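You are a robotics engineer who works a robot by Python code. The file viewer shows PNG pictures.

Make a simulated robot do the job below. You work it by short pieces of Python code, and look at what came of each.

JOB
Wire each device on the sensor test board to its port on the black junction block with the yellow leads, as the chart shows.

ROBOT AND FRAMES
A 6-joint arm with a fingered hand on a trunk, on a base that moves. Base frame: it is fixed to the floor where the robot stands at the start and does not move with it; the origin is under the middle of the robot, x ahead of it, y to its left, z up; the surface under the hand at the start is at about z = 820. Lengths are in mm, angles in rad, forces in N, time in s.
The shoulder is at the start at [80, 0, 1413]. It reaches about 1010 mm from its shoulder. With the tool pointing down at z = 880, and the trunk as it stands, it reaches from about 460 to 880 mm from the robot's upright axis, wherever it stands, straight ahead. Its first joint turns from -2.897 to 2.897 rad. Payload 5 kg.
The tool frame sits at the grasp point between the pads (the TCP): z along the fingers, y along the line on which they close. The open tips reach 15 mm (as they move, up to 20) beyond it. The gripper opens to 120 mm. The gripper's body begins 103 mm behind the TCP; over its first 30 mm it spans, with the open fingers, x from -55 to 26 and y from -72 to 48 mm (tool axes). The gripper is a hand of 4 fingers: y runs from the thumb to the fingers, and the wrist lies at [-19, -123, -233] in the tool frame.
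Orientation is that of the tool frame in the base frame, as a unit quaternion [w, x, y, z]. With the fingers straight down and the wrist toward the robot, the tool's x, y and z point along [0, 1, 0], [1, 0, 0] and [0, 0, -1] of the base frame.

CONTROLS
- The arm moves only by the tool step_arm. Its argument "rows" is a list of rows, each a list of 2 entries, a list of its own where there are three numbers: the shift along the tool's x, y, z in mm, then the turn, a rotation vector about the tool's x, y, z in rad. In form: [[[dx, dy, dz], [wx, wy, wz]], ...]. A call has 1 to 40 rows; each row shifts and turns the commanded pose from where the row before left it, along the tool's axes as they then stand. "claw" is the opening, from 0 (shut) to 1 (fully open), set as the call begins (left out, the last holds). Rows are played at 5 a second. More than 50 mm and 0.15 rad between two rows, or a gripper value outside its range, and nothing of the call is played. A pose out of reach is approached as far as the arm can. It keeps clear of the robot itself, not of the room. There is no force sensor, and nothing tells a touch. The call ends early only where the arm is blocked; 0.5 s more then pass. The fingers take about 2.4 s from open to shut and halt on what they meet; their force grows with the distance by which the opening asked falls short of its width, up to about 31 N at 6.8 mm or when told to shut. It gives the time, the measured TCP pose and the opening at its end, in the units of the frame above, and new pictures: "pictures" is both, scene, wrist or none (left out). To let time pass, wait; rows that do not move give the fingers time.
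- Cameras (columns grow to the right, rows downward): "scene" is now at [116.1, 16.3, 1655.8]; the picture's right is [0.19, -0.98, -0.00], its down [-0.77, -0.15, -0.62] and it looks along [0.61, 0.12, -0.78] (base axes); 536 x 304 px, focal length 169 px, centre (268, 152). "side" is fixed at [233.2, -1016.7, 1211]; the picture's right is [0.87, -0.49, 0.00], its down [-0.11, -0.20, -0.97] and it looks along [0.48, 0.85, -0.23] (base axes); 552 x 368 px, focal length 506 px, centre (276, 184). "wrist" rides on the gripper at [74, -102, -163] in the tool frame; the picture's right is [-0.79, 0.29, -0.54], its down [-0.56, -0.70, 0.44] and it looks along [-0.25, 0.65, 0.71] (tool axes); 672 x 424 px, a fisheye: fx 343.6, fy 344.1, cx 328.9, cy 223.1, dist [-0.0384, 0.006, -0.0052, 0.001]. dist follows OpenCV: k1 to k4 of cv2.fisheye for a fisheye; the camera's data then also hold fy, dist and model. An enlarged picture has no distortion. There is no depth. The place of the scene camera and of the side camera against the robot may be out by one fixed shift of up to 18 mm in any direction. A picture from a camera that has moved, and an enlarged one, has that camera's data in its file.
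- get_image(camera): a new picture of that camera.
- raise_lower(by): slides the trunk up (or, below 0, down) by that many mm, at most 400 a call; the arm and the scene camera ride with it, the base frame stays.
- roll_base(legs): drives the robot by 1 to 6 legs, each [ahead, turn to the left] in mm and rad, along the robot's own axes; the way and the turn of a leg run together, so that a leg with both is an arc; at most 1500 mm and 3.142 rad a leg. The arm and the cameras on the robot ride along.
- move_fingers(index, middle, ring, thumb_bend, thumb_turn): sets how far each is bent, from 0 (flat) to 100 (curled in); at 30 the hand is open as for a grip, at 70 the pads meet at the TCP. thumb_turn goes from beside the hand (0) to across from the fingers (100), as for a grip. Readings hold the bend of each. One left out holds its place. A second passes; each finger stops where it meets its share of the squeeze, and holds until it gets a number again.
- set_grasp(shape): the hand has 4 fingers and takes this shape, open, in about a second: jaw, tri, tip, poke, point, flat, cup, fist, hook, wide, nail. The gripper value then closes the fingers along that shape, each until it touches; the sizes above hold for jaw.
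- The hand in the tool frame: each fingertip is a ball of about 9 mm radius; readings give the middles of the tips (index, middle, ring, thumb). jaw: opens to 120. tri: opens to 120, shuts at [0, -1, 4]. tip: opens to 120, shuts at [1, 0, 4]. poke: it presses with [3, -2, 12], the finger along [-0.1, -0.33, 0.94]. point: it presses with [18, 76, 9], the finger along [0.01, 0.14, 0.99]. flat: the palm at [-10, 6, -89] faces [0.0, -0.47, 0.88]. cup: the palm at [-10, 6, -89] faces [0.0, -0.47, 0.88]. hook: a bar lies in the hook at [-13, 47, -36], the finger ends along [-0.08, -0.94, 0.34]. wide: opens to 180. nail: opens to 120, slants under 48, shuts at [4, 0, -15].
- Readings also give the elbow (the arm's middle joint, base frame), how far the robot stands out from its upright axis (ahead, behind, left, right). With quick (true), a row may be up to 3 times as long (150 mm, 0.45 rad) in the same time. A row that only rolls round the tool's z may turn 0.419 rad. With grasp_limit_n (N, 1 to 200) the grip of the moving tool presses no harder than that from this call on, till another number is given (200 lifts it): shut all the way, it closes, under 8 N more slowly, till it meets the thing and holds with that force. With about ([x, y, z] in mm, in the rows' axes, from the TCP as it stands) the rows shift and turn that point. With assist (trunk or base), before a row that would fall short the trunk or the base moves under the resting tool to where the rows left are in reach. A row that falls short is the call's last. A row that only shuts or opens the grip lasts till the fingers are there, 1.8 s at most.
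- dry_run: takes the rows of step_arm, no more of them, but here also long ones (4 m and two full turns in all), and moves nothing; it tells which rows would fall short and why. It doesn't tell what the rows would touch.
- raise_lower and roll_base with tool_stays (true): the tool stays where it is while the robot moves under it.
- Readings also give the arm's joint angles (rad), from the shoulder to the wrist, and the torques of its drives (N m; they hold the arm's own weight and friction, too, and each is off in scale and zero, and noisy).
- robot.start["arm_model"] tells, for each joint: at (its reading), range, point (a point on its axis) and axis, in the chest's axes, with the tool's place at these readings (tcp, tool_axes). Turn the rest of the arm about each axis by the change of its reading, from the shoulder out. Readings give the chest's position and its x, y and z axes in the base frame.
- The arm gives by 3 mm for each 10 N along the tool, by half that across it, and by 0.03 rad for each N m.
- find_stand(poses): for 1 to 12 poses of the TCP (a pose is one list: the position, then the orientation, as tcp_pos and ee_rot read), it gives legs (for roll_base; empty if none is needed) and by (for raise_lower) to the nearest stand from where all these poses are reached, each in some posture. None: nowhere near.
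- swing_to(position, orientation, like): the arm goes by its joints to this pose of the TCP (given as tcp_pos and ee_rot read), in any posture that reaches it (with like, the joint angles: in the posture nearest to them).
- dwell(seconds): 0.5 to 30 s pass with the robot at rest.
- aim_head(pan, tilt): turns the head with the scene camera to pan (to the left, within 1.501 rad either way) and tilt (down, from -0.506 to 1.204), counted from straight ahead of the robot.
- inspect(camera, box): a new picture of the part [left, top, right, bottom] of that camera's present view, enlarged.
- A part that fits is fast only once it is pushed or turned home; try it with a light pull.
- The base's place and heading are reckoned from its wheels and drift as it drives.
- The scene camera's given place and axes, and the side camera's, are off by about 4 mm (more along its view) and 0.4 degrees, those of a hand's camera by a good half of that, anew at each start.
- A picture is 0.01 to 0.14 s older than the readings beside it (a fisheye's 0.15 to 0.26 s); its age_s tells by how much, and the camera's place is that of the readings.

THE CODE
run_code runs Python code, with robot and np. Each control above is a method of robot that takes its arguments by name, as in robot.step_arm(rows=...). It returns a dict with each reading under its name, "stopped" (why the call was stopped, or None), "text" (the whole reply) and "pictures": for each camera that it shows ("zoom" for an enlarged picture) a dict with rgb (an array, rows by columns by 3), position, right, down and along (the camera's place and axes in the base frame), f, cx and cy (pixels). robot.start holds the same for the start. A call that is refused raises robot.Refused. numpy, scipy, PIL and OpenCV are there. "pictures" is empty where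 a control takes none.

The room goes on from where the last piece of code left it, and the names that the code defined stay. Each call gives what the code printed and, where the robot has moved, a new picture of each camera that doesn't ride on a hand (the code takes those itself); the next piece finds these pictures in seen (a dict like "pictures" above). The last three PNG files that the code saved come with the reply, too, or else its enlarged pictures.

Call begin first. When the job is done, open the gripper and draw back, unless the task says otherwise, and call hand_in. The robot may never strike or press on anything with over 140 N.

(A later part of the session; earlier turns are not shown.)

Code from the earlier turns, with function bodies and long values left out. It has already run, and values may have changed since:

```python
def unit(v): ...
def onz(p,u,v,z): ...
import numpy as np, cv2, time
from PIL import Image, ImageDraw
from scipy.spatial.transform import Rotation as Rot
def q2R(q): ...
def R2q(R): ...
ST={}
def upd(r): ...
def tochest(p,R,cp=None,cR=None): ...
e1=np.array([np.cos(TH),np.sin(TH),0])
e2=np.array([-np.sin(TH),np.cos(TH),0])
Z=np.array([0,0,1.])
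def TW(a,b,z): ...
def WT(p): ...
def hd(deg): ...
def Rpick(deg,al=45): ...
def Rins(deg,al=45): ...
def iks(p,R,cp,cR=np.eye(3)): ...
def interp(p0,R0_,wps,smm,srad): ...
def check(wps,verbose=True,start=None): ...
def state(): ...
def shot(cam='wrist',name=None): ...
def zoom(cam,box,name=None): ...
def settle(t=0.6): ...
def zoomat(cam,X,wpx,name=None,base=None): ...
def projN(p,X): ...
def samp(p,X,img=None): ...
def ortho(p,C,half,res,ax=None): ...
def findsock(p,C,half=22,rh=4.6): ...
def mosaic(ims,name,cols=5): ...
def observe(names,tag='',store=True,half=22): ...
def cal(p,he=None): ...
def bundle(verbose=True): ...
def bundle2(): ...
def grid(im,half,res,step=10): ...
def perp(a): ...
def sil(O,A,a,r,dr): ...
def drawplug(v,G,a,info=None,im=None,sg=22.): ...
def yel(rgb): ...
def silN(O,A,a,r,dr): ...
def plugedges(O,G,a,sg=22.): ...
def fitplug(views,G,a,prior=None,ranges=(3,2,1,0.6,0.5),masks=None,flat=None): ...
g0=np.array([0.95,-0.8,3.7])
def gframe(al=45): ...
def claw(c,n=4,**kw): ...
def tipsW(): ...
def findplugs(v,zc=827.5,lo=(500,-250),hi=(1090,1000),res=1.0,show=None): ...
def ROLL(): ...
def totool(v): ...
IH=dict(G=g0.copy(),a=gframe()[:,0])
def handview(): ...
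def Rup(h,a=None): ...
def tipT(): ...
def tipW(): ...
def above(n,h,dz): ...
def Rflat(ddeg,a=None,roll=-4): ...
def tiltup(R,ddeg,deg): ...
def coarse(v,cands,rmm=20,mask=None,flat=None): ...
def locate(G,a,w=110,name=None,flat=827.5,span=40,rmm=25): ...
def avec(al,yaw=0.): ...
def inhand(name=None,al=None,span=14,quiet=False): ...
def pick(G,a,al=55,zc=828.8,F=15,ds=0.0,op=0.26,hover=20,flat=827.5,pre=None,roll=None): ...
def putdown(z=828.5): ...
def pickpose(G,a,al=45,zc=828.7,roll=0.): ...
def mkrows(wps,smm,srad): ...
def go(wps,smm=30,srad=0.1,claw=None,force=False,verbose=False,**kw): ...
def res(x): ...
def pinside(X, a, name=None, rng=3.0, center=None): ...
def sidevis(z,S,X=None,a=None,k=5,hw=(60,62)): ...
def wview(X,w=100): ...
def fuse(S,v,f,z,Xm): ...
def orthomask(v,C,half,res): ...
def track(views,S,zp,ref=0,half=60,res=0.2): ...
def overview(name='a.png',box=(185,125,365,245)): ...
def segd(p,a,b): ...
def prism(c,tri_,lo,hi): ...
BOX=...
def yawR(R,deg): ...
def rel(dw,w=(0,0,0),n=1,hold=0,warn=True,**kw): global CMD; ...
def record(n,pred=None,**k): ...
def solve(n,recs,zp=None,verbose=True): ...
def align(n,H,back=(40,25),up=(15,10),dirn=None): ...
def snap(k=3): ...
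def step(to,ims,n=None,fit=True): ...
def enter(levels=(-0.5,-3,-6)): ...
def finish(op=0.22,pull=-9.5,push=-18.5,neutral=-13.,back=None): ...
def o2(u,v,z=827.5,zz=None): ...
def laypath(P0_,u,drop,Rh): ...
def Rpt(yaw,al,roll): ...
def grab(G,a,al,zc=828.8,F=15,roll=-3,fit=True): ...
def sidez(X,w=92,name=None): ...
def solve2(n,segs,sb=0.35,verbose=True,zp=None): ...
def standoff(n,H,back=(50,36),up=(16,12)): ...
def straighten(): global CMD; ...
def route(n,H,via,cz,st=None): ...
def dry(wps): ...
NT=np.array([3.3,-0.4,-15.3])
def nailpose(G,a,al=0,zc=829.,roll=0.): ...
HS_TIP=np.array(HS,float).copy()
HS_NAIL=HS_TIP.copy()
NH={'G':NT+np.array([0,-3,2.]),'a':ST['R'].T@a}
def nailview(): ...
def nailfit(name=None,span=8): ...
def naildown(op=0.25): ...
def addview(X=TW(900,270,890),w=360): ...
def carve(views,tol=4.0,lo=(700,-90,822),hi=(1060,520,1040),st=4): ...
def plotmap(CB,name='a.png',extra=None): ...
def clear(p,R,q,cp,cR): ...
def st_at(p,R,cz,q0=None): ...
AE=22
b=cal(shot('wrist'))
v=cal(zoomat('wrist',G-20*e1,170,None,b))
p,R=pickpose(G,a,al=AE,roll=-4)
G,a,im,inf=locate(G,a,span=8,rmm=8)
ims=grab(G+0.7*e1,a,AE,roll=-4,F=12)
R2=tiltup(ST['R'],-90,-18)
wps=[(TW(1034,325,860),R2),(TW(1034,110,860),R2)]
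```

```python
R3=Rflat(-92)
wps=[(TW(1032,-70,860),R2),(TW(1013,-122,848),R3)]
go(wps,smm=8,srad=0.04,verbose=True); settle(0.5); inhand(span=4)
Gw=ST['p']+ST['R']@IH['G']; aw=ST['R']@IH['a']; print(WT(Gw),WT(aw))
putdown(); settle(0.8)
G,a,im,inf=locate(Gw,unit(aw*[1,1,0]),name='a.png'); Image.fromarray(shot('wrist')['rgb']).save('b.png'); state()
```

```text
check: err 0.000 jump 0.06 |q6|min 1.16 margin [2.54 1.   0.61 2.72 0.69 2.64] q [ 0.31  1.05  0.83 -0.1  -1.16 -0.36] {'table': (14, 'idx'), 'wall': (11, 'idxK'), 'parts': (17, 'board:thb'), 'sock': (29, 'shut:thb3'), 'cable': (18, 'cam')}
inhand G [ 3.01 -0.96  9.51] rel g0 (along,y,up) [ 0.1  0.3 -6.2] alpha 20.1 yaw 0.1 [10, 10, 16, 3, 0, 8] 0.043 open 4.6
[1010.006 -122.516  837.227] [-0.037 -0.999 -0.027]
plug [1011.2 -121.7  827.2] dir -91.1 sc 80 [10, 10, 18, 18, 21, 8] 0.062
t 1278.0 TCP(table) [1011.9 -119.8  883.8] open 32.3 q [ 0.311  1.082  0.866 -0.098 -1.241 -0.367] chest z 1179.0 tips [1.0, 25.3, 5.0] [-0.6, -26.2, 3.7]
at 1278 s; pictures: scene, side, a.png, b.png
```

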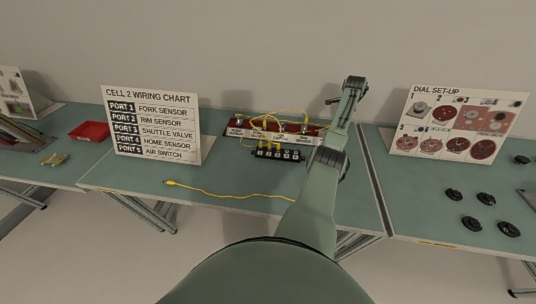

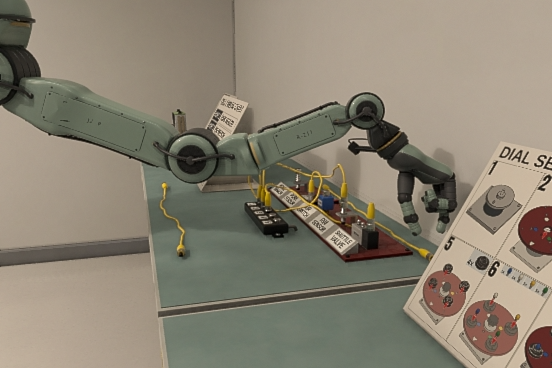

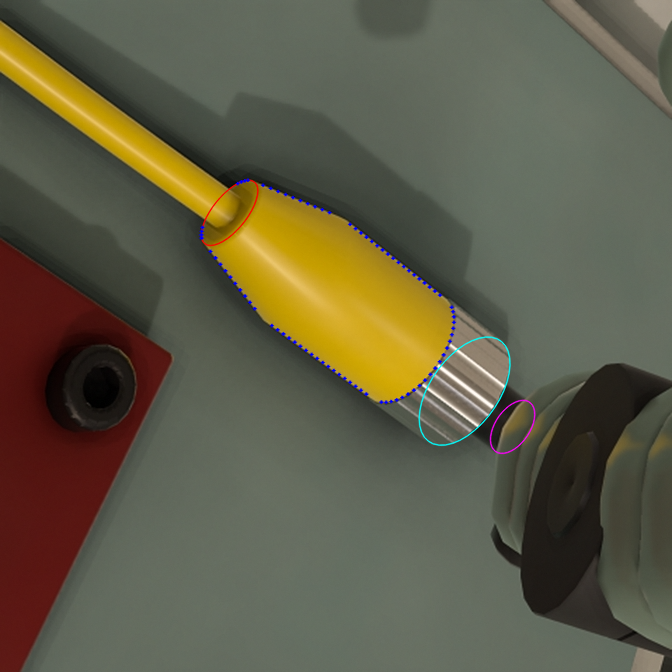

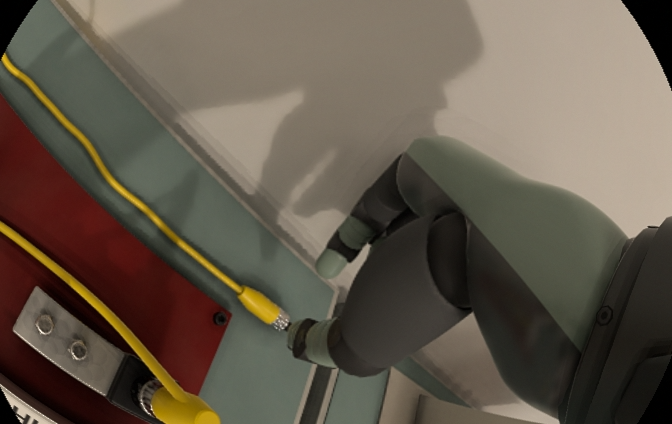

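```python
b=cal(shot('wrist')); print('corner',np.round(WT(onz(b,232,313,829)),0),np.round(WT(onz(b,200,388,829)),0))
BOX['board']=([848,-106,800],[1001,495,830])
rel(80*Z-25*e1-10*e2,n=6)
upd(robot.set_grasp(shape='nail')); HS=HS_NAIL; HS_NAIL[4]=[2,-52,-17,11]; claw(0.25,n=10,grasp_limit_n=5)
GE2,aE2=G.copy(),a.copy()
for al in (0,10,15,20):
    p,R=nailpose(G,a,al); print(al,end=' '); check([(p+50*Z,R),(p,R)])
state()
```

```text
corner [994. -99. 829.] [938. -98. 829.]
0 check: err 0.000 jump 0.14 |q6|min 1.02 margin [2.44 0.95 0.36 2.57 0.59 2.51] q [ 0.42  1.21  0.4   0.29 -1.02 -0.49] {'table': (-1, 'idx'), 'wall': (17, 'idxPIP'), 'parts': (5, 'board:thbIP'), 'sock': (25, 'shut:cam')}
10 check: err 0.000 jump 0.07 |q6|min 1.08 margin [2.49 1.04 0.61 2.76 0.6  2.56] q [ 0.37  1.1   0.65  0.1  -1.08 -0.44] {'table': (-1, 'idx'), 'wall': (17, 'idxPIP'), 'parts': (5, 'board:thbIP'), 'sock': (17, 'shut:cam')}
15 check: err 0.000 jump 0.06 |q6|min 1.09 margin [2.51 1.06 0.68 2.8  0.6  2.57] q [ 0.35  1.06  0.72  0.01 -1.09 -0.43] {'table': (-1, 'idx'), 'wall': (17, 'idxPIP'), 'parts': (5, 'board:thbIP'), 'sock': (17, 'shut:cam')}
20 check: err 0.000 jump 0.05 |q6|min 1.08 margin [2.53 1.06 0.73 2.78 0.6  2.57] q [ 0.32  1.03  0.77 -0.08 -1.08 -0.43] {'table': (-1, 'idx'), 'wall': (17, 'idxPIP'), 'parts': (4, 'board:thbIP'), 'sock': (17, 'shut:palm2')}
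t 1284.4 TCP(table) [ 986.8 -130.3  963.8] open 30.3 q [ 0.337  1.115  1.04  -0.075 -1.447 -0.408] chest z 1179.0 tips [4.0, 25.3, -14.8] [2.5, -25.1, -18.1]
at 1284 s; pictures: scene, side
```

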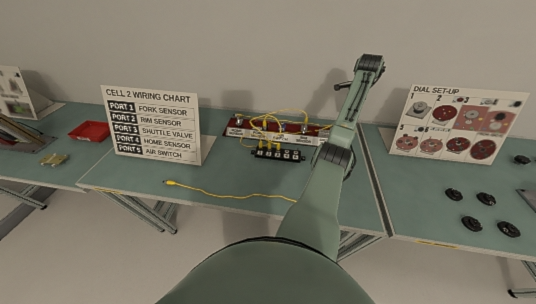

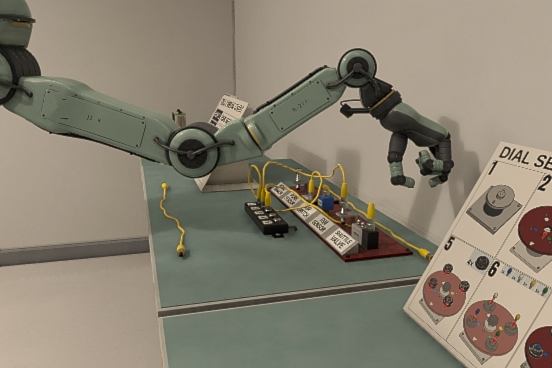

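```python
def nailpick(G,a,al,side=None,F=8):
    p,R=nailpose(G,a,al)
    go([(p+(side if side is not None else 40*a)+38*Z,R)],smm=12,claw=0.25,grasp_limit_n=5); settle(0.8)
    G,a,im,inf=locate(G,a,span=12,rmm=10)
    if sum(inf['n'])<55: Image.fromarray(im).save('a.png'); raise RuntimeError('poor fit')
    p,R=nailpose(G,a,al); w=Rot.from_matrix(R@ST['R'].T).as_rotvec(); d=p-ST['p']
    rel(d*[1,1,0]-8*Z,w=w,n=5); rel((d[2]+8+6)*Z,n=4); settle(0.8)
    t0=np.array(ST['joint torques']); print(np.round(tipsW(),1).tolist())
    for k in range(5):
        rel(-2*Z,n=2); settle(0.6); dt=np.array(ST['joint torques'])-t0; print(k,np.round(tipsW(),1).tolist(),np.round(dt,1))
        if dt[3]<-0.9 and k>=1: break
    return G,a,im
G,a,im=nailpick(GE2,aE2,8)
Image.fromarray(zoomat('wrist',G,170,None,cal(shot('wrist')))['rgb']).save('a.png'); sidez(G+20*Z,w=70,name='b.png');
```

```text
plug [1011.8 -121.3  826.7] dir -91.9 sc 81 [10, 10, 9, 18, 21, 7] 0.07
[[1036.7, -121.8, 833.4], [986.3, -121.2, 836.9]]
0 [[1035.9, -121.8, 831.6], [985.5, -121.2, 835.1]] [-0.1  0.3  0.3 -0.1 -0.  -0.  -0. ]
1 [[1037.0, -121.7, 829.6], [986.6, -121.0, 833.1]] [-0.2 -0.3 -0.1  0.4 -0.1  0.1  0. ]
2 [[1035.1, -121.6, 830.4], [986.5, -120.9, 833.2]] [-1.3 -3.2  0.4 -0.8 -0.  -0.9  0.1]
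3 [[1035.5, -121.8, 830.0], [986.9, -121.2, 832.8]] [ 0.8 -5.7 -0.1 -2.6 -0.4 -1.4 -0.2]
at 1296 s; pictures: scene, side, a.png, b.png
```

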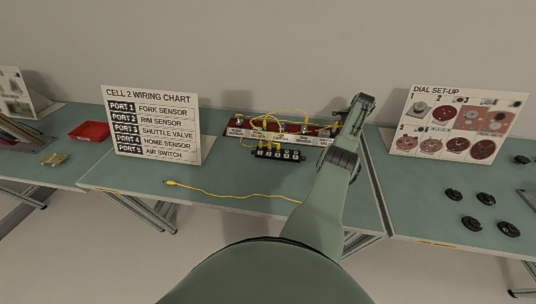

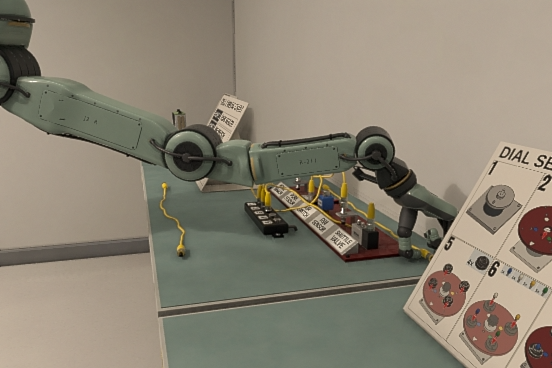

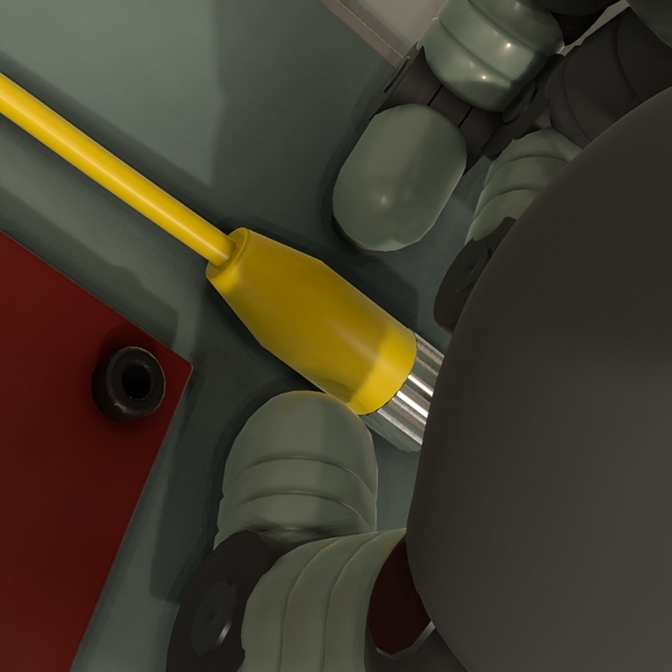

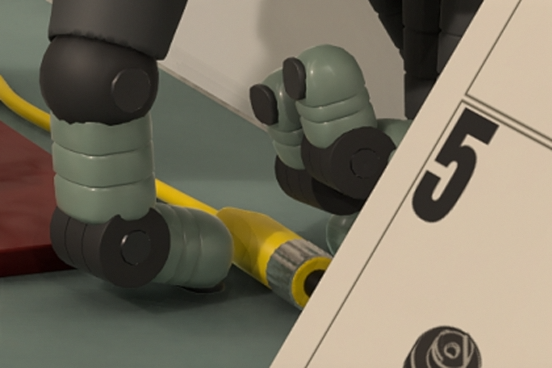

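```python
w=unit(a*[1,1,0])*np.radians(2.5); piv=ST['R']@NT
rel(-np.cross(w,piv)+0.6*Z,w=w,n=2); settle(0.6); print(np.round(tipsW(),1).tolist(),ST['joint torques'])
def nailclose(G,a,F=8):
    claw(0.0,n=12,grasp_limit_n=5); settle(0.5)
    NH['G']=NT+np.array([0,-1,2.5]); NH['a']=ST['R'].T@a
    rel(12*Z,n=3); settle(0.6); i0=nailfit(); claw(0.0,n=5,grasp_limit_n=F); settle(1.5); i1=nailfit()
    mosaic([cv2.resize(i0,(500,500)),cv2.resize(i1,(500,500))],'a.png',2); print(np.round(tipsW(),1).tolist())
nailclose(G,a); sidez(G+20*Z,w=70,name='b.png');
```

```text
[[1035.7, -123.0, 830.5], [985.8, -120.1, 831.0]] [-0.19, 30.8, 0.42, 7.73, 0.1, 0.78, -0.02]
nail G [  3.8  -1.5 -12.6] alpha 8.8 yaw 2.9 [10, 10, 18, 3, 14, 8] 0.036 open 9.7 [[4.2, 13.6, -14.4], [2.9, -16.9, -17.0]]
nail G [  3.9  -2.1 -12.4] alpha 8.8 yaw 2.0 [10, 10, 18, 3, 14, 8] 0.041 open 8.3 [[5.1, 11.9, -14.8], [2.9, -17.9, -16.3]]
[[1023.3, -120.4, 837.3], [993.4, -121.3, 837.8]]
at 1304 s; pictures: scene, side, a.png, b.png
```

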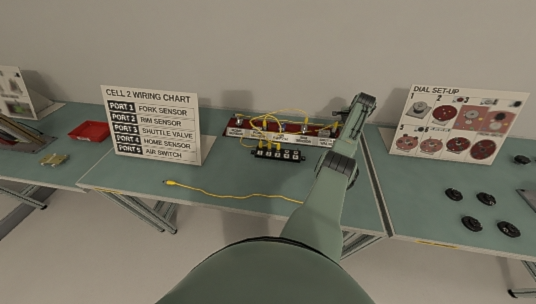

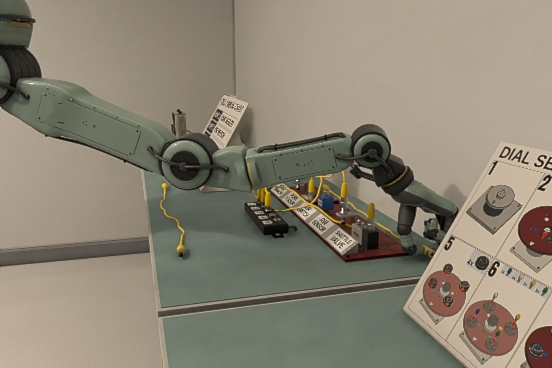

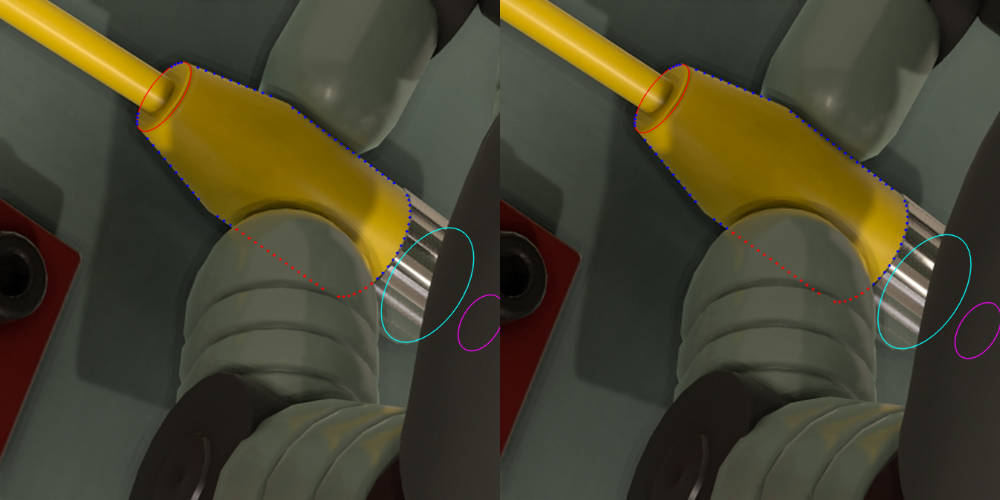

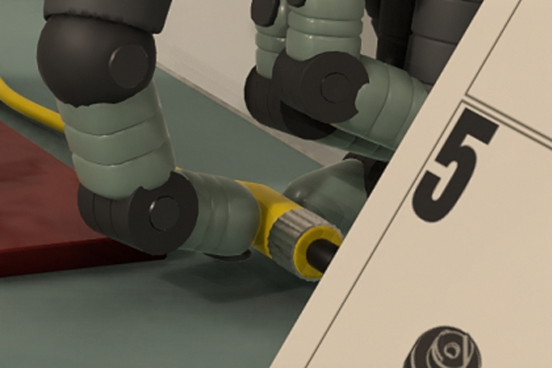

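```python
go([(TW(1012,-115,930),Rpick(-90,12)),(TW(1012,-70,1050),Rpick(-90,40))],smm=10,srad=0.05,verbose=True); settle(0.5); nailfit()
upd(robot.raise_lower(by=150)); settle(0.5); nailfit(); state()
go([(TW(1012,40,1250),Rpick(-90,70))],smm=8,srad=0.04,verbose=True); settle(0.5); nailfit(); state()
SC=overview('a.png'); sidez(TW(1020,200,900),w=150,name='b.png');
```

```text
check: err 0.000 jump 0.07 |q6|min 1.15 margin [2.48 1.   0.73 2.43 0.56 2.47] q [ 0.14  1.16  1.1  -0.43 -1.44 -0.53] {'table': (24, 'thbIP'), 'wall': (17, 'idxPIP'), 'parts': (17, 'board:thbIP'), 'sock': (39, 'shut:thb3')}
nail G [  3.6  -1.8 -11.9] alpha 7.7 yaw 1.6 [10, 10, 18, 2, 14, 8] 0.036 open 8.3 [[5.1, 11.9, -14.8], [2.9, -17.9, -16.3]]
nail G [  3.6  -1.8 -11.9] alpha 6.9 yaw 1.5 [10, 10, 18, 2, 14, 8] 0.036 open 8.3 [[5.1, 11.9, -14.8], [2.9, -17.9, -16.3]]
t 1313.3 TCP(table) [1011.   -68.9 1200.9] open 8.3 q [ 0.141  1.164  1.103 -0.428 -1.447 -0.534] chest z 1328.8 tips [5.1, 11.9, -14.8] [2.9, -17.9, -16.3]
check: err 0.000 jump 0.09 |q6|min 1.33 margin [2.72 1.01 1.09 1.86 0.57 2.42] q [-0.14  1.09  1.13 -1.   -1.33 -0.58] {'wall': (17, 'idxPIP')}
nail G [  3.7  -1.9 -12. ] alpha 7.7 yaw 1.9 [10, 10, 17, 2, 14, 8] 0.034 open 8.3 [[5.1, 11.9, -14.8], [2.9, -17.9, -16.3]]
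t 1317.4 TCP(table) [1013.6   38.7 1250.4] open 8.3 q [-0.138  1.082  1.141 -0.997 -1.328 -0.592] chest z 1328.8 tips [5.1, 11.9, -14.8] [2.9, -17.9, -16.3]
at 1317 s; pictures: scene, side, a.png, b.png
```

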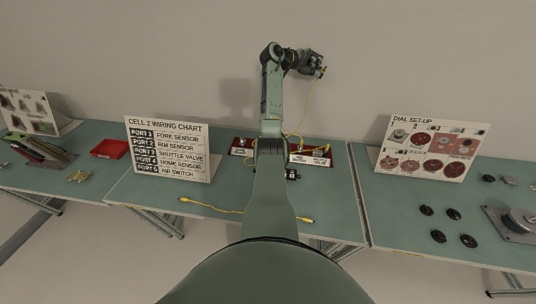

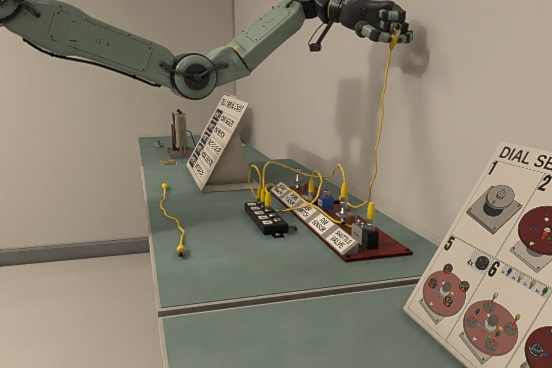

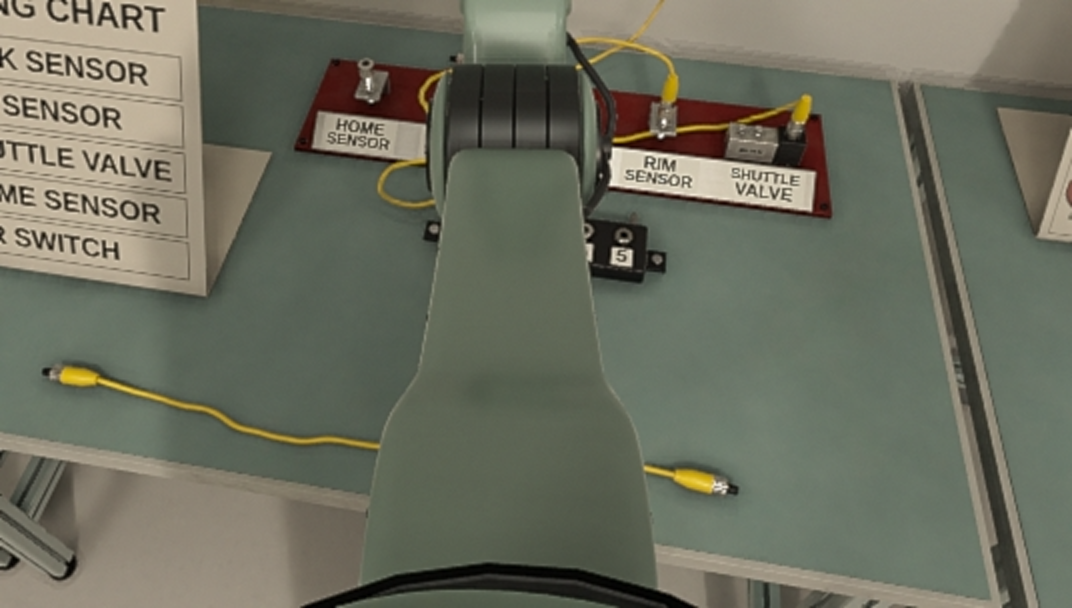

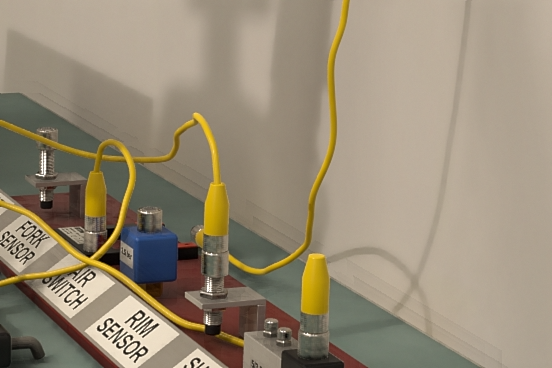

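```python
Rh=Rpick(-90,80)
go([(TW(1018,170,1330),Rh)],smm=7,srad=0.04,verbose=True); settle(0.5)
go([(TW(1018,190,1400),Rh)],smm=4,srad=0.04,verbose=True); settle(1); nailfit()
i0=sidez(TW(1020,200,900),w=150)['rgb']
upd(robot.raise_lower(by=1550-ST['cp'][2])); settle(3); nailfit(); state()
i1=sidez(TW(1020,200,950),w=150)['rgb']; mosaic([i0,i1],'a.png',2)
```

```text
check: err 0.000 jump 0.06 |q6|min 1.33 margin [2.52 0.89 0.8  1.58 0.64 2.42] q [-0.34  1.28  0.84 -1.28 -1.37 -0.49] {'wall': (11, 'idxPIP')}
check: err 0.000 jump 0.06 |q6|min 1.38 margin [2.5  0.72 0.64 1.57 0.61 2.5 ] q [-0.37  1.44  0.68 -1.29 -1.39 -0.49] {'wall': (11, 'idxPIP')}
nail G [  3.4  -1.8 -11.8] alpha 7.0 yaw 3.6 [10, 10, 15, 2, 14, 8] 0.039 open 8.1 [[5.1, 11.9, -14.8], [2.9, -16.0, -15.7]]
nail G [  3.7  -1.9 -11.7] alpha 7.1 yaw 2.2 [10, 10, 14, 2, 14, 8] 0.041 open 7.6 [[5.1, 11.9, -14.8], [2.2, -16.9, -16.2]]
t 1335.3 TCP(table) [1018.1  190.6 1622.3] open 7.6 q [-0.367  1.454  0.667 -1.288 -1.396 -0.492] chest z 1548.3 tips [5.1, 11.9, -14.8] [2.2, -16.9, -16.2]
at 1336 s; pictures: scene, side, a.png
```

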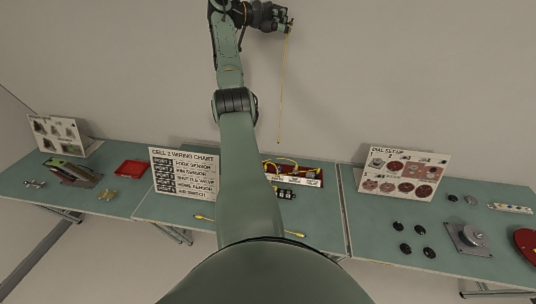

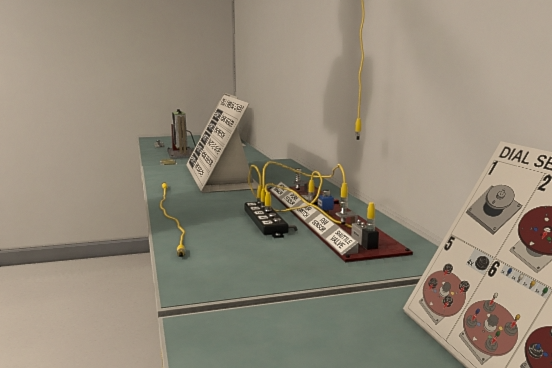

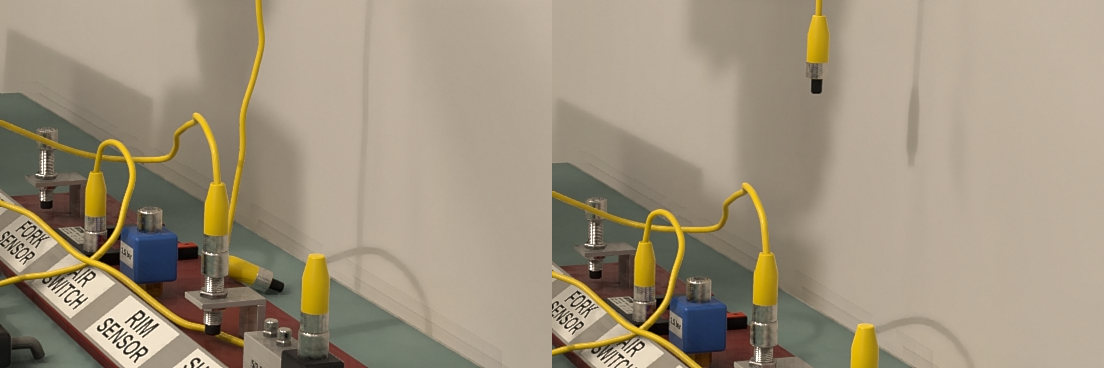

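```python
rear=ST['p']+ST['R']@(NH['G']-22*NH['a']); off=rear-ST['p']; print(WT(rear))
P1=TW(645,455,1600)-off; P2=TW(645,455,1418+6)-off
go([(TW(820,330,1620),Rh),(P1,Rh),(P2+60*Z,Rh)],smm=6,verbose=True); settle(4)
go([(P2,Rh)],smm=5); settle(8); nailfit(); state()
out=[]
for k in range(3):
    z=sidez(TW(645,455,850),w=60); out.append(z['rgb']); settle(0.5)
mosaic(out,'a.png',3)
```

```text
[1015.306  209.338 1599.793]
check: err 0.000 jump 0.11 |q6|min 1.43 margin [1.83 0.76 0.74 1.03 0.1  2.02] q [-1.03  0.89  1.6  -1.78 -1.9  -0.82] {'wall': (26, 'idxPIP')}
WARNING arrival error 5.047238140588979
nail G [  3.5  -1.6 -11.2] alpha 5.9 yaw 2.7 [10, 10, 11, 2, 14, 8] 0.04 open 7.5 [[5.5, 12.1, -14.9], [3.1, -16.0, -15.3]]
t 1371.2 TCP(table) [ 647.7  437.8 1447.5] open 7.5 q [-1.033  0.789  1.587 -1.742 -1.922 -0.703] chest z 1548.3 tips [5.5, 12.1, -14.9] [3.1, -16.0, -15.3]
at 1373 s; pictures: scene, side, a.png
```

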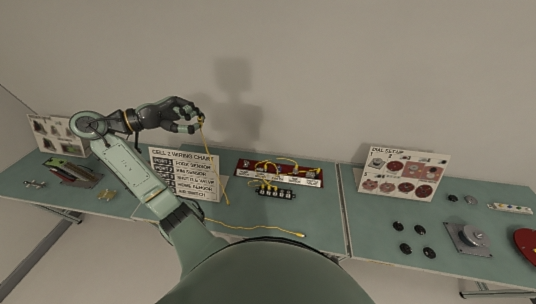

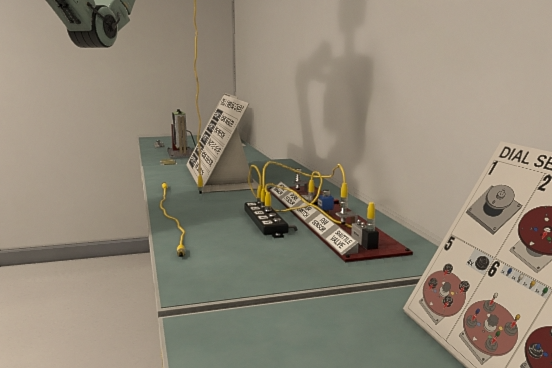

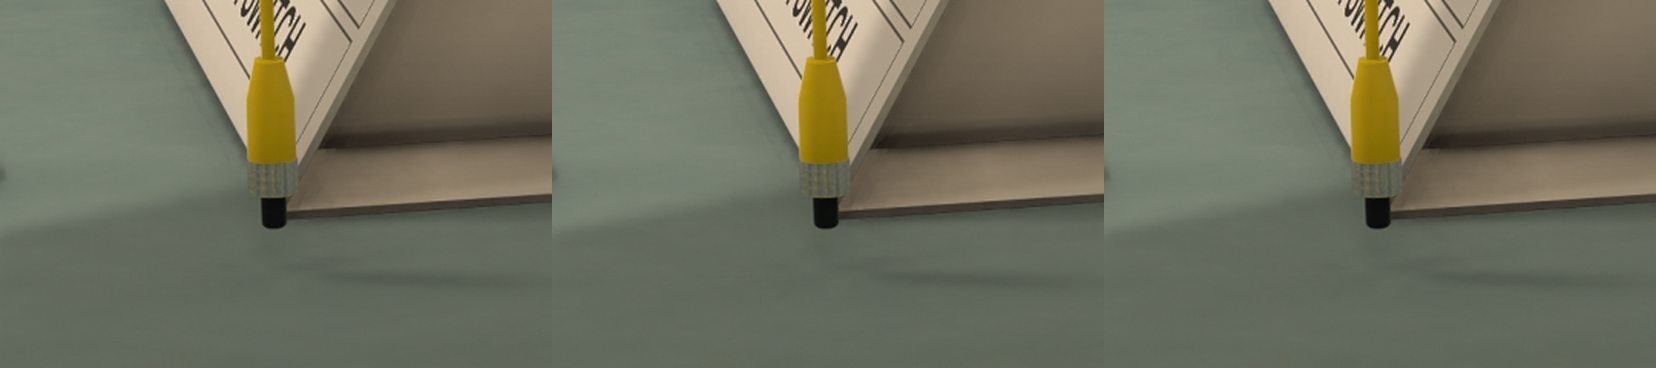

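```python
go([(ST['p']-33*e1+62*e2,Rh)],smm=4,verbose=True); settle(8)
P0=ST['p'].copy(); rear0=P0+ST['R']@(NH['G']-22*NH['a']); u=hd(-86); rT=NH['G']-22*NH['a']
w1=laypath(P0,u,12,Rh)
base=rear0*[1,1,0]+820*Z
w2=[]
for x,h,al in ((330,400,65),(430,270,48),(510,140,28),(558,45,10)):
    R=Rpick(-90,al); w2.append((base+u*x+h*Z-R@rT,R))
print(WT(base),WT(w2[-1][0])); check(w1+w2)
go(w1,smm=4); settle(0.5); nailfit()
go(w2,smm=9,srad=0.04); settle(0.5); nailfit(); state(); SC=overview('a.png')
```

```text
check: err 0.000 jump 0.05 |q6|min 1.94 margin [ 1.73  1.3   1.02  1.09 -0.    2.32] q [-1.13  0.87  1.41 -1.78 -2.01 -0.62] {}
[613.525 516.064 820.   ] [655.058 -67.859 856.131]
check: err 0.000 jump 0.08 |q6|min 0.92 margin [ 1.73  1.    0.33  1.09 -0.    2.23] q [ 0.59  0.01  1.52  0.29 -0.92 -0.77] {'table': (40, 'idx')}
nail G [  3.5  -1.6 -11.4] alpha 6.0 yaw 3.0 [10, 10, 12, 2, 13, 8] 0.037 open 7.9 [[5.5, 12.1, -14.9], [3.0, -16.1, -17.7]]
nail G [  3.5  -1.8 -11. ] alpha 3.7 yaw 2.6 [10, 10, 17, 2, 14, 8] 0.039 open 8.8 [[5.5, 12.1, -14.9], [3.7, -17.7, -15.5]]
t 1414.3 TCP(table) [656.3 -67.5 855.4] open 8.8 q [ 0.593  0.002  1.527  0.295 -0.916 -0.77 ] chest z 1548.8 tips [5.5, 12.1, -14.9] [3.7, -17.7, -15.5]
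at 1414 s; pictures: scene, side, a.png
```

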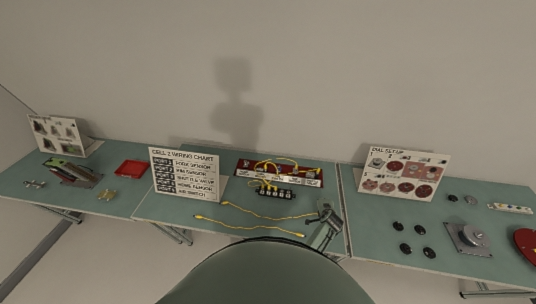

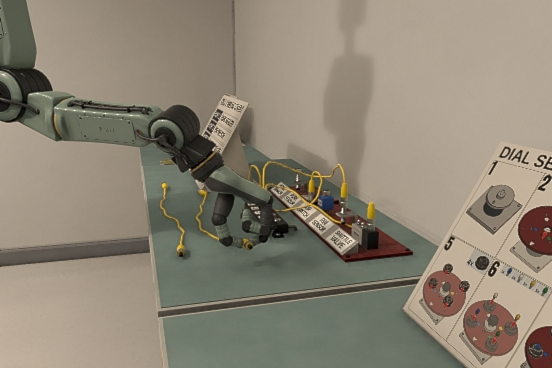

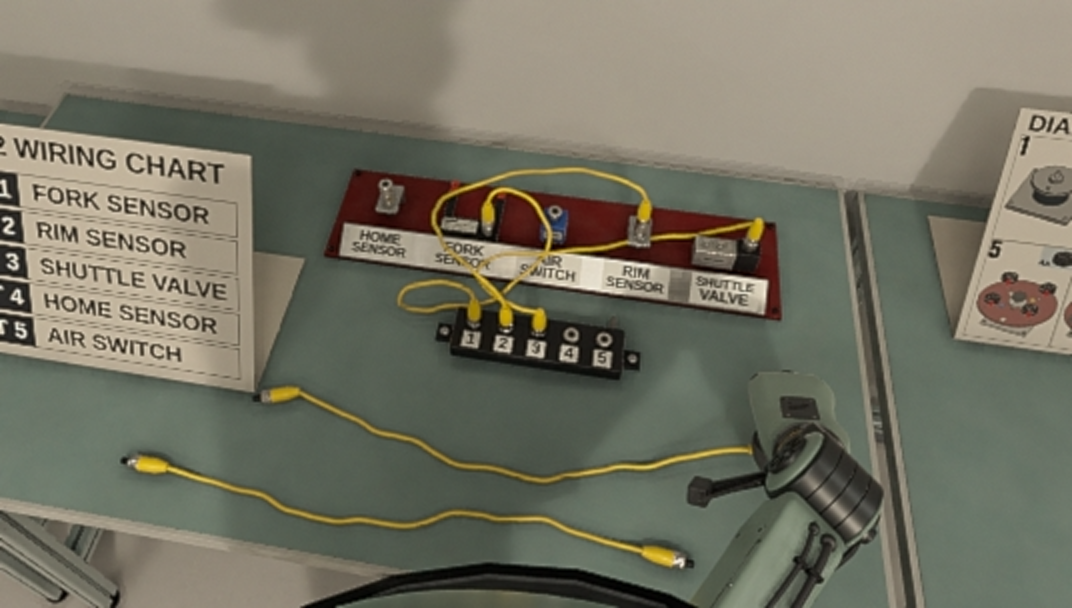

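```python
Rn=Rpick(-92,4)
go([(TW(635,-82,835),Rn)],smm=6,verbose=True); settle(0.5)
Gw=ST['p']+ST['R']@NH['G']; naildown()
rel(70*Z,n=4)
upd(robot.set_grasp(shape='tip')); HS=HS_TIP; claw(0.26,n=8,grasp_limit_n=6)
upd(robot.raise_lower(by=1490-ST['cp'][2],tool_stays=True))
p,R=pickpose(Gw,hd(-90),al=55,roll=-4)
go([(p+110*Z,R),(p+60*Z,R)],verbose=True); settle(0.8)
G,a,im,inf=locate(Gw,hd(-90),name='a.png'); Image.fromarray(shot('wrist')['rgb']).save('b.png')
p,R=pickpose(G,a,al=55,roll=-4); check([(p,R)]); print('cam',WT(p+R@np.array([74,-102,-163.])))
```

```text
check: err 0.000 jump 0.06 |q6|min 0.93 margin [2.17 1.16 1.08 2.44 1.06 2.15] q [ 0.69  0.02  1.44  0.42 -0.94 -0.85] {'table': (20, 'idx')}
check: err 0.000 jump 0.13 |q6|min 0.70 margin [2.2  0.93 0.55 2.03 0.65 2.34] q [ 0.22 -0.21  1.76 -0.84 -0.7  -0.18] {'table': (59, 'idx')}
plug [630.5 -77.7 826.6] dir -88.4 sc 78 [10, 10, 18, 18, 21, 8] 0.04
check: err 0.000 jump 0.06 |q6|min 0.55 margin [2.62 0.94 0.85 1.87 1.35 2.85] q [ 0.24 -0.19  1.56 -1.   -0.55  0.01] {'table': (-1, 'idx')}
cam [520.014  95.391 863.306]
at 1434 s; pictures: scene, side, a.png, b.png
```

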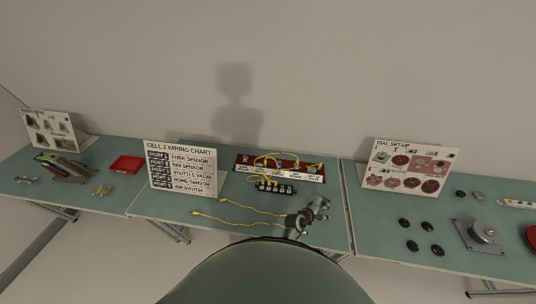

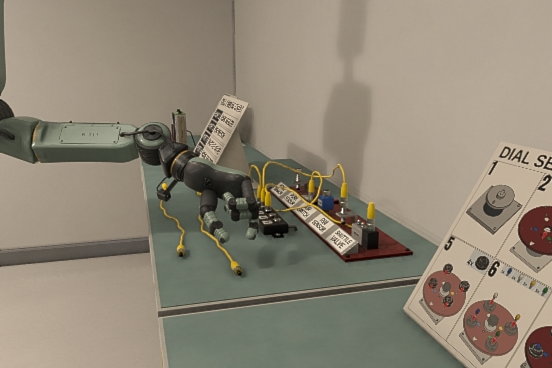

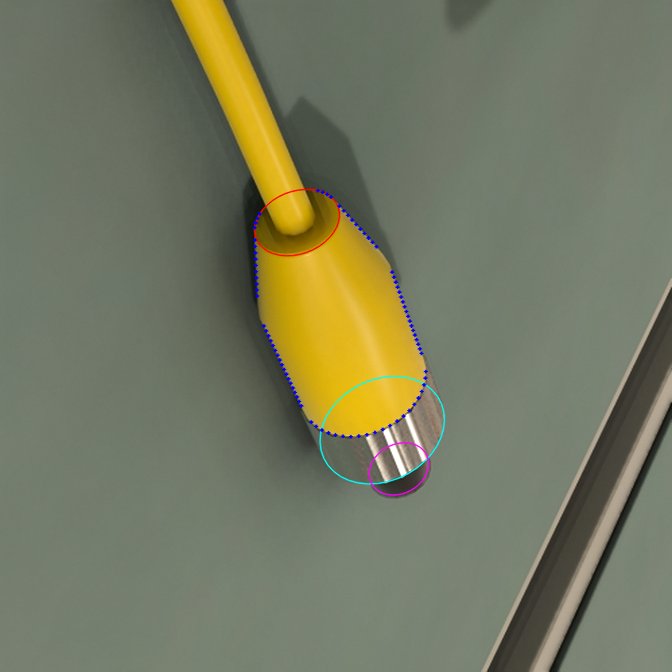

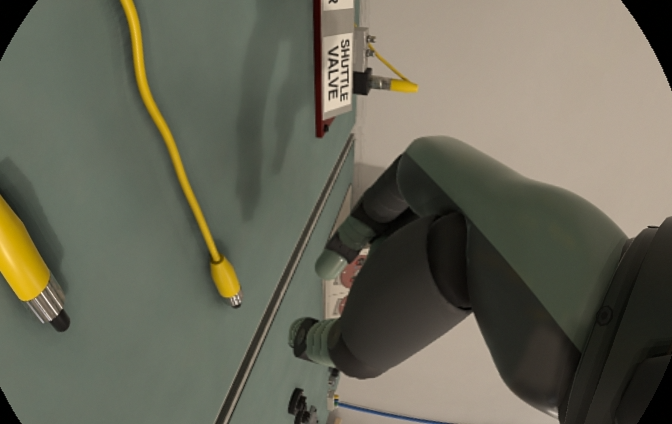

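```python
IH.update(G=g0+gframe(54)@np.array([-1,-1,-3.8]),a=avec(54),al=54)
for n in ('home','air'):
  for cz in (1375,1440):
    for H in (-20,0,15,30,45,60,75):
        p,R=above(n,H,0); s=st_at(p-40*hd(H)+60*Z,R,cz,np.array([-0.3,0.6,1.4,0,-1.2,0.3]))
        print(n,cz,H,end=' '); c=check([(p-40*hd(H)+15*Z,R),(p-25*hd(H)+10*Z,R),(p+3*Z,R),(p-14*Z,R)],start=s,verbose=False)
        print(c['ok'],np.round(c['q'],2),'m %.2f'%c['mm'].min(),{k:v for k,v in c['cl'].items() if v[0]<40})
```

```text
home 1375 -20 False [-0.63  1.25 -0.08 -0.75 -1.59  3.  ] m -0.11 {'chart': (-45, 'palm2'), 'sock': (9, 'home:thb')}
home 1375 0 True [-0.63  0.93  0.55 -0.88 -1.55  2.53] m 0.23 {'chart': (-45, 'flange'), 'sock': (9, 'home:thb'), 'cable': (28, 'ringP')}
home 1375 15 True [-0.6   0.7   0.99 -0.86 -1.46  2.18] m 0.37 {'chart': (-14, 'wrist'), 'sock': (9, 'home:thb'), 'cable': (13, 'ringP')}
home 1375 30 True [-0.55  0.57  1.23 -0.74 -1.31  1.89] m 0.53 {'chart': (21, 'cam'), 'sock': (9, 'home:thb'), 'cable': (7, 'ringP')}
home 1375 45 True [-0.47  0.49  1.36 -0.55 -1.16  1.58] m 0.68 {'chart': (29, 'cam'), 'sock': (9, 'home:thb'), 'cable': (12, 'ringD')}
home 1375 60 True [-0.38  0.46  1.42 -0.28 -1.04  1.22] m 0.79 {'sock': (9, 'home:thb'), 'cable': (16, 'ringD')}
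home 1375 75 True [-0.28  0.48  1.39  0.04 -0.98  0.82] m 0.84 {'sock': (9, 'home:thb'), 'cable': (18, 'ringD')}
home 1440 -20 False [-0.63  0.91  0.51 -0.77 -1.7   2.82] m 0.17 {'chart': (-45, 'palm2'), 'sock': (9, 'home:thb')}
home 1440 0 False [-0.63  0.94  0.36 -0.88 -1.43  2.67] m 0.32 {'chart': (-45, 'flange'), 'sock': (9, 'home:thb'), 'cable': (28, 'ringP')}
home 1440 15 True [-0.6   0.73  0.75 -0.88 -1.32  2.35] m 0.48 {'chart': (-14, 'wrist'), 'sock': (9, 'home:thb'), 'cable': (13, 'ringP')}
home 1440 30 True [-0.55  0.57  1.04 -0.79 -1.18  2.02] m 0.65 {'chart': (21, 'cam'), 'sock': (9, 'home:thb'), 'cable': (7, 'ringP')}
home 1440 45 True [-0.47  0.48  1.2  -0.61 -1.    1.69] m 0.83 {'chart': (29, 'cam'), 'sock': (9, 'home:thb'), 'cable': (12, 'ringD')}
home 1440 60 True [-0.38  0.44  1.26 -0.32 -0.86  1.28] m 0.95 {'sock': (9, 'home:thb'), 'cable': (16, 'ringD')}
home 1440 75 True [-0.28  0.46  1.23  0.04 -0.8   0.81] m 1.01 {'sock': (9, 'home:thb'), 'cable': (18, 'ringD')}
air 1375 -20 True [-0.34  0.75  0.88 -0.89 -1.69  2.46] m 0.13 {'parts': (21, 'airb:thb'), 'sock': (9, 'air:thb'), 'cable': (-6, 'thbIP')}
air 1375 0 True [-0.31  0.53  1.27 -0.84 -1.51  2.08] m 0.34 {'parts': (21, 'airb:thb'), 'sock': (9, 'air:thb'), 'cable': (-4, 'thb')}
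air 1375 15 True [-0.25  0.42  1.44 -0.72 -1.34  1.81] m 0.51 {'parts': (21, 'airb:thb'), 'sock': (9, 'air:thb'), 'cable': (-3, 'thb')}
air 1375 30 True [-0.16  0.36  1.55 -0.51 -1.18  1.5 ] m 0.66 {'parts': (21, 'airb:thb'), 'sock': (9, 'air:thb'), 'cable': (-3, 'thb')}
air 1375 45 True [-0.06  0.33  1.59 -0.23 -1.06  1.14] m 0.76 {'parts': (21, 'airb:thb'), 'sock': (9, 'air:thb'), 'cable': (-8, 'idxPIP')}
air 1375 60 True [ 0.05  0.36  1.55  0.09 -1.03  0.75] m 0.79 {'parts': (21, 'airb:thb'), 'sock': (6, 'rim:ringP'), 'cable': (-10, 'idxPIP')}
air 1375 75 True [ 0.13  0.42  1.45  0.4  -1.07  0.37] m 0.76 {'parts': (21, 'airb:thb'), 'sock': (6, 'rim:ringP'), 'cable': (-7, 'palm')}
air 1440 -20 True [-0.34  0.8   0.58 -0.88 -1.53  2.65] m 0.24 {'parts': (21, 'airb:thb'), 'sock': (9, 'air:thb'), 'cable': (-6, 'thbIP')}
air 1440 0 True [-0.31  0.53  1.08 -0.86 -1.38  2.23] m 0.45 {'parts': (21, 'airb:thb'), 'sock': (9, 'air:thb'), 'cable': (-4, 'thb')}
air 1440 15 True [-0.25  0.41  1.28 -0.75 -1.2   1.94] m 0.64 {'parts': (21, 'airb:thb'), 'sock': (9, 'air:thb'), 'cable': (-3, 'thb')}
air 1440 30 True [-0.16  0.33  1.39 -0.56 -1.02  1.61] m 0.82 {'parts': (21, 'airb:thb'), 'sock': (9, 'air:thb'), 'cable': (-3, 'thb')}
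air 1440 45 True [-0.06  0.31  1.43 -0.26 -0.89  1.2 ] m 0.89 {'parts': (21, 'airb:thb'), 'sock': (9, 'air:thb'), 'cable': (-8, 'idxPIP')}
air 1440 60 True [ 0.05  0.33  1.39  0.11 -0.85  0.73] m 0.97 {'parts': (21, 'airb:thb'), 'sock': (6, 'rim:ringP'), 'cable': (-10, 'idxPIP')}
air 1440 75 True [ 0.13  0.41  1.28  0.45 -0.91  0.28] m 0.92 {'parts': (21, 'airb:thb'), 'sock': (6, 'rim:ringP'), 'cable': (-7, 'palm')}
at 1434 s; pictures: none, as the robot has not moved
```

```python
ims=pick(G,a,al=55)
mosaic([cv2.resize(i,(450,450)) for i in ims],'a.png',3); state()
```

```text
plug [630.1 -77.6 827.1] dir -88.2 sc 80 [10, 9, 18, 18, 21, 8] 0.029
down [[653.5, -77.7, 828.1], [609.3, -79.9, 830.6]] [0.13, 6.28, 1.14, 8.51, -0.41, 0.54, 0.17]
inhand G [ 3.19 -0.21  5.72] rel g0 (along,y,up) [ 0.4  0.8 -2.9] alpha 55.4 yaw -1.0 [10, 10, 13, 14, 0, 8] 0.019 open 15.9
inhand G [ 3.41 -0.24  5.58] rel g0 (along,y,up) [ 0.1  0.8 -3. ] alpha 55.6 yaw -1.0 [10, 10, 13, 14, 0, 8] 0.016 open 15.7
t 1445.8 TCP(table) [630.2 -74.1 842.2] open 15.7 q [ 0.239 -0.204  1.607 -0.949 -0.567 -0.045] chest z 1492.7 tips [1.4, 14.4, 3.8] [0.3, -14.0, 2.0]
at 1446 s; pictures: scene, side, a.png
```

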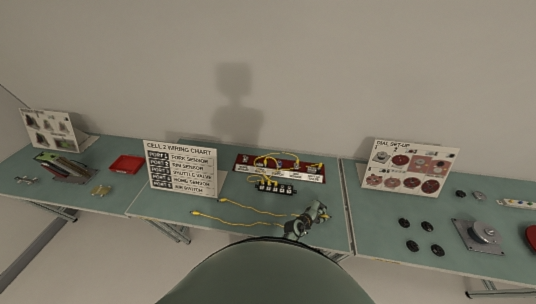

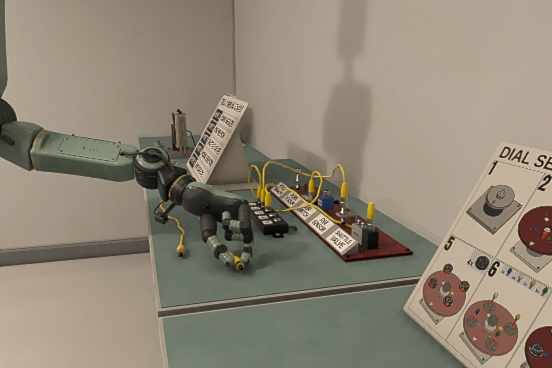

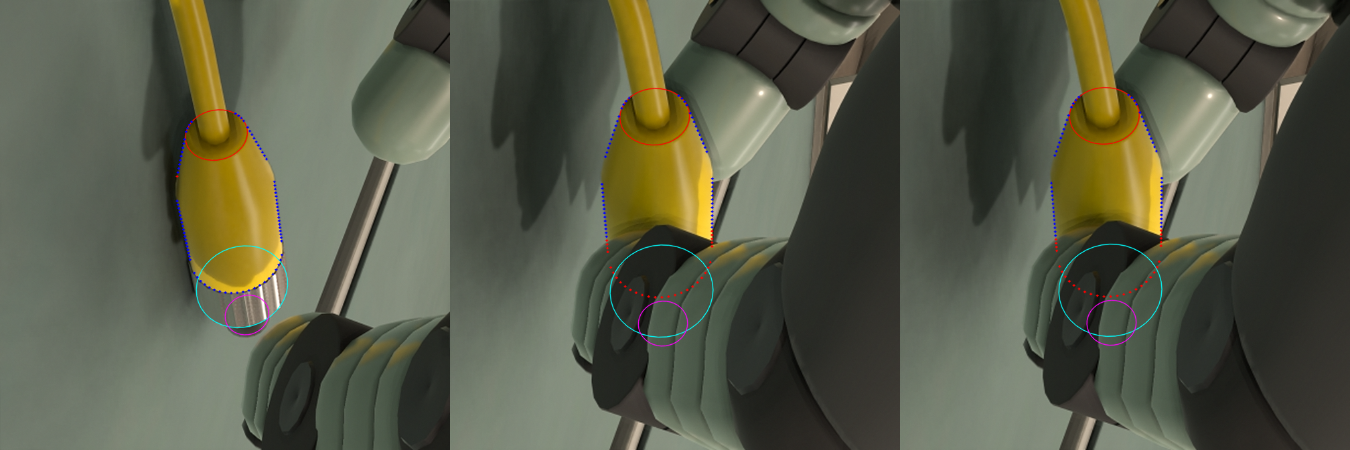

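```python
print({k:ST[k] for k in ST if k in ('bend','fingertips','shape','opening')})
r=claw(0.0,n=12,grasp_limit_n=15); settle(1); print(r['text'][:600]); inhand(span=4)
```

```text
{'opening': 15.7, 'shape': 'tip', 'bend': [66.0, 100.0, 100.0, 65.0, 100.0], 'fingertips': [[1.4, 14.4, 3.8], [-10.7, -4.0, -69.2], [-33.1, -4.5, -78.7], [0.3, -14.0, 2.0]]}
time_s: 1448.3
tcp_pos: [598.9, -209.8, 842.2]
ee_rot: [0.304, 0.678, 0.572, -0.347]
opening: 15.7
shape: tip
bend: [66.0, 100.0, 100.0, 65.0, 100.0]
fingertips: [[1.4, 14.4, 3.8], [-10.7, -4.0, -69.2], [-33.1, -4.5, -78.7], [0.3, -14.0, 2.0]]
joint angles: [0.239, -0.204, 0.0, 1.607, -0.949, -0.567, -0.045]
joint torques: [0.3, 7.57, 0.88, 9.77, -0.56, 1.03, 0.05]
elbow: [212.6, 136.4, 1085.0]
joints allow a turn about the tool's z of: [0.0, 0.0]
trunk travel left (down, up): [-771.0, 69.0]
robot x, y, heading: [176.3, 136.9, -0.236]
stands out: [539.0, 296.0, 338.0, 338.0]
chest position: [1
inhand G [ 3.43 -0.27  5.53] rel g0 (along,y,up) [ 0.1  0.8 -3. ] alpha 55.6 yaw -1.0 [10, 10, 13, 14, 0, 8] 0.018 open 15.7
at 1449 s; pictures: scene, side, 1986_zoom.png
```

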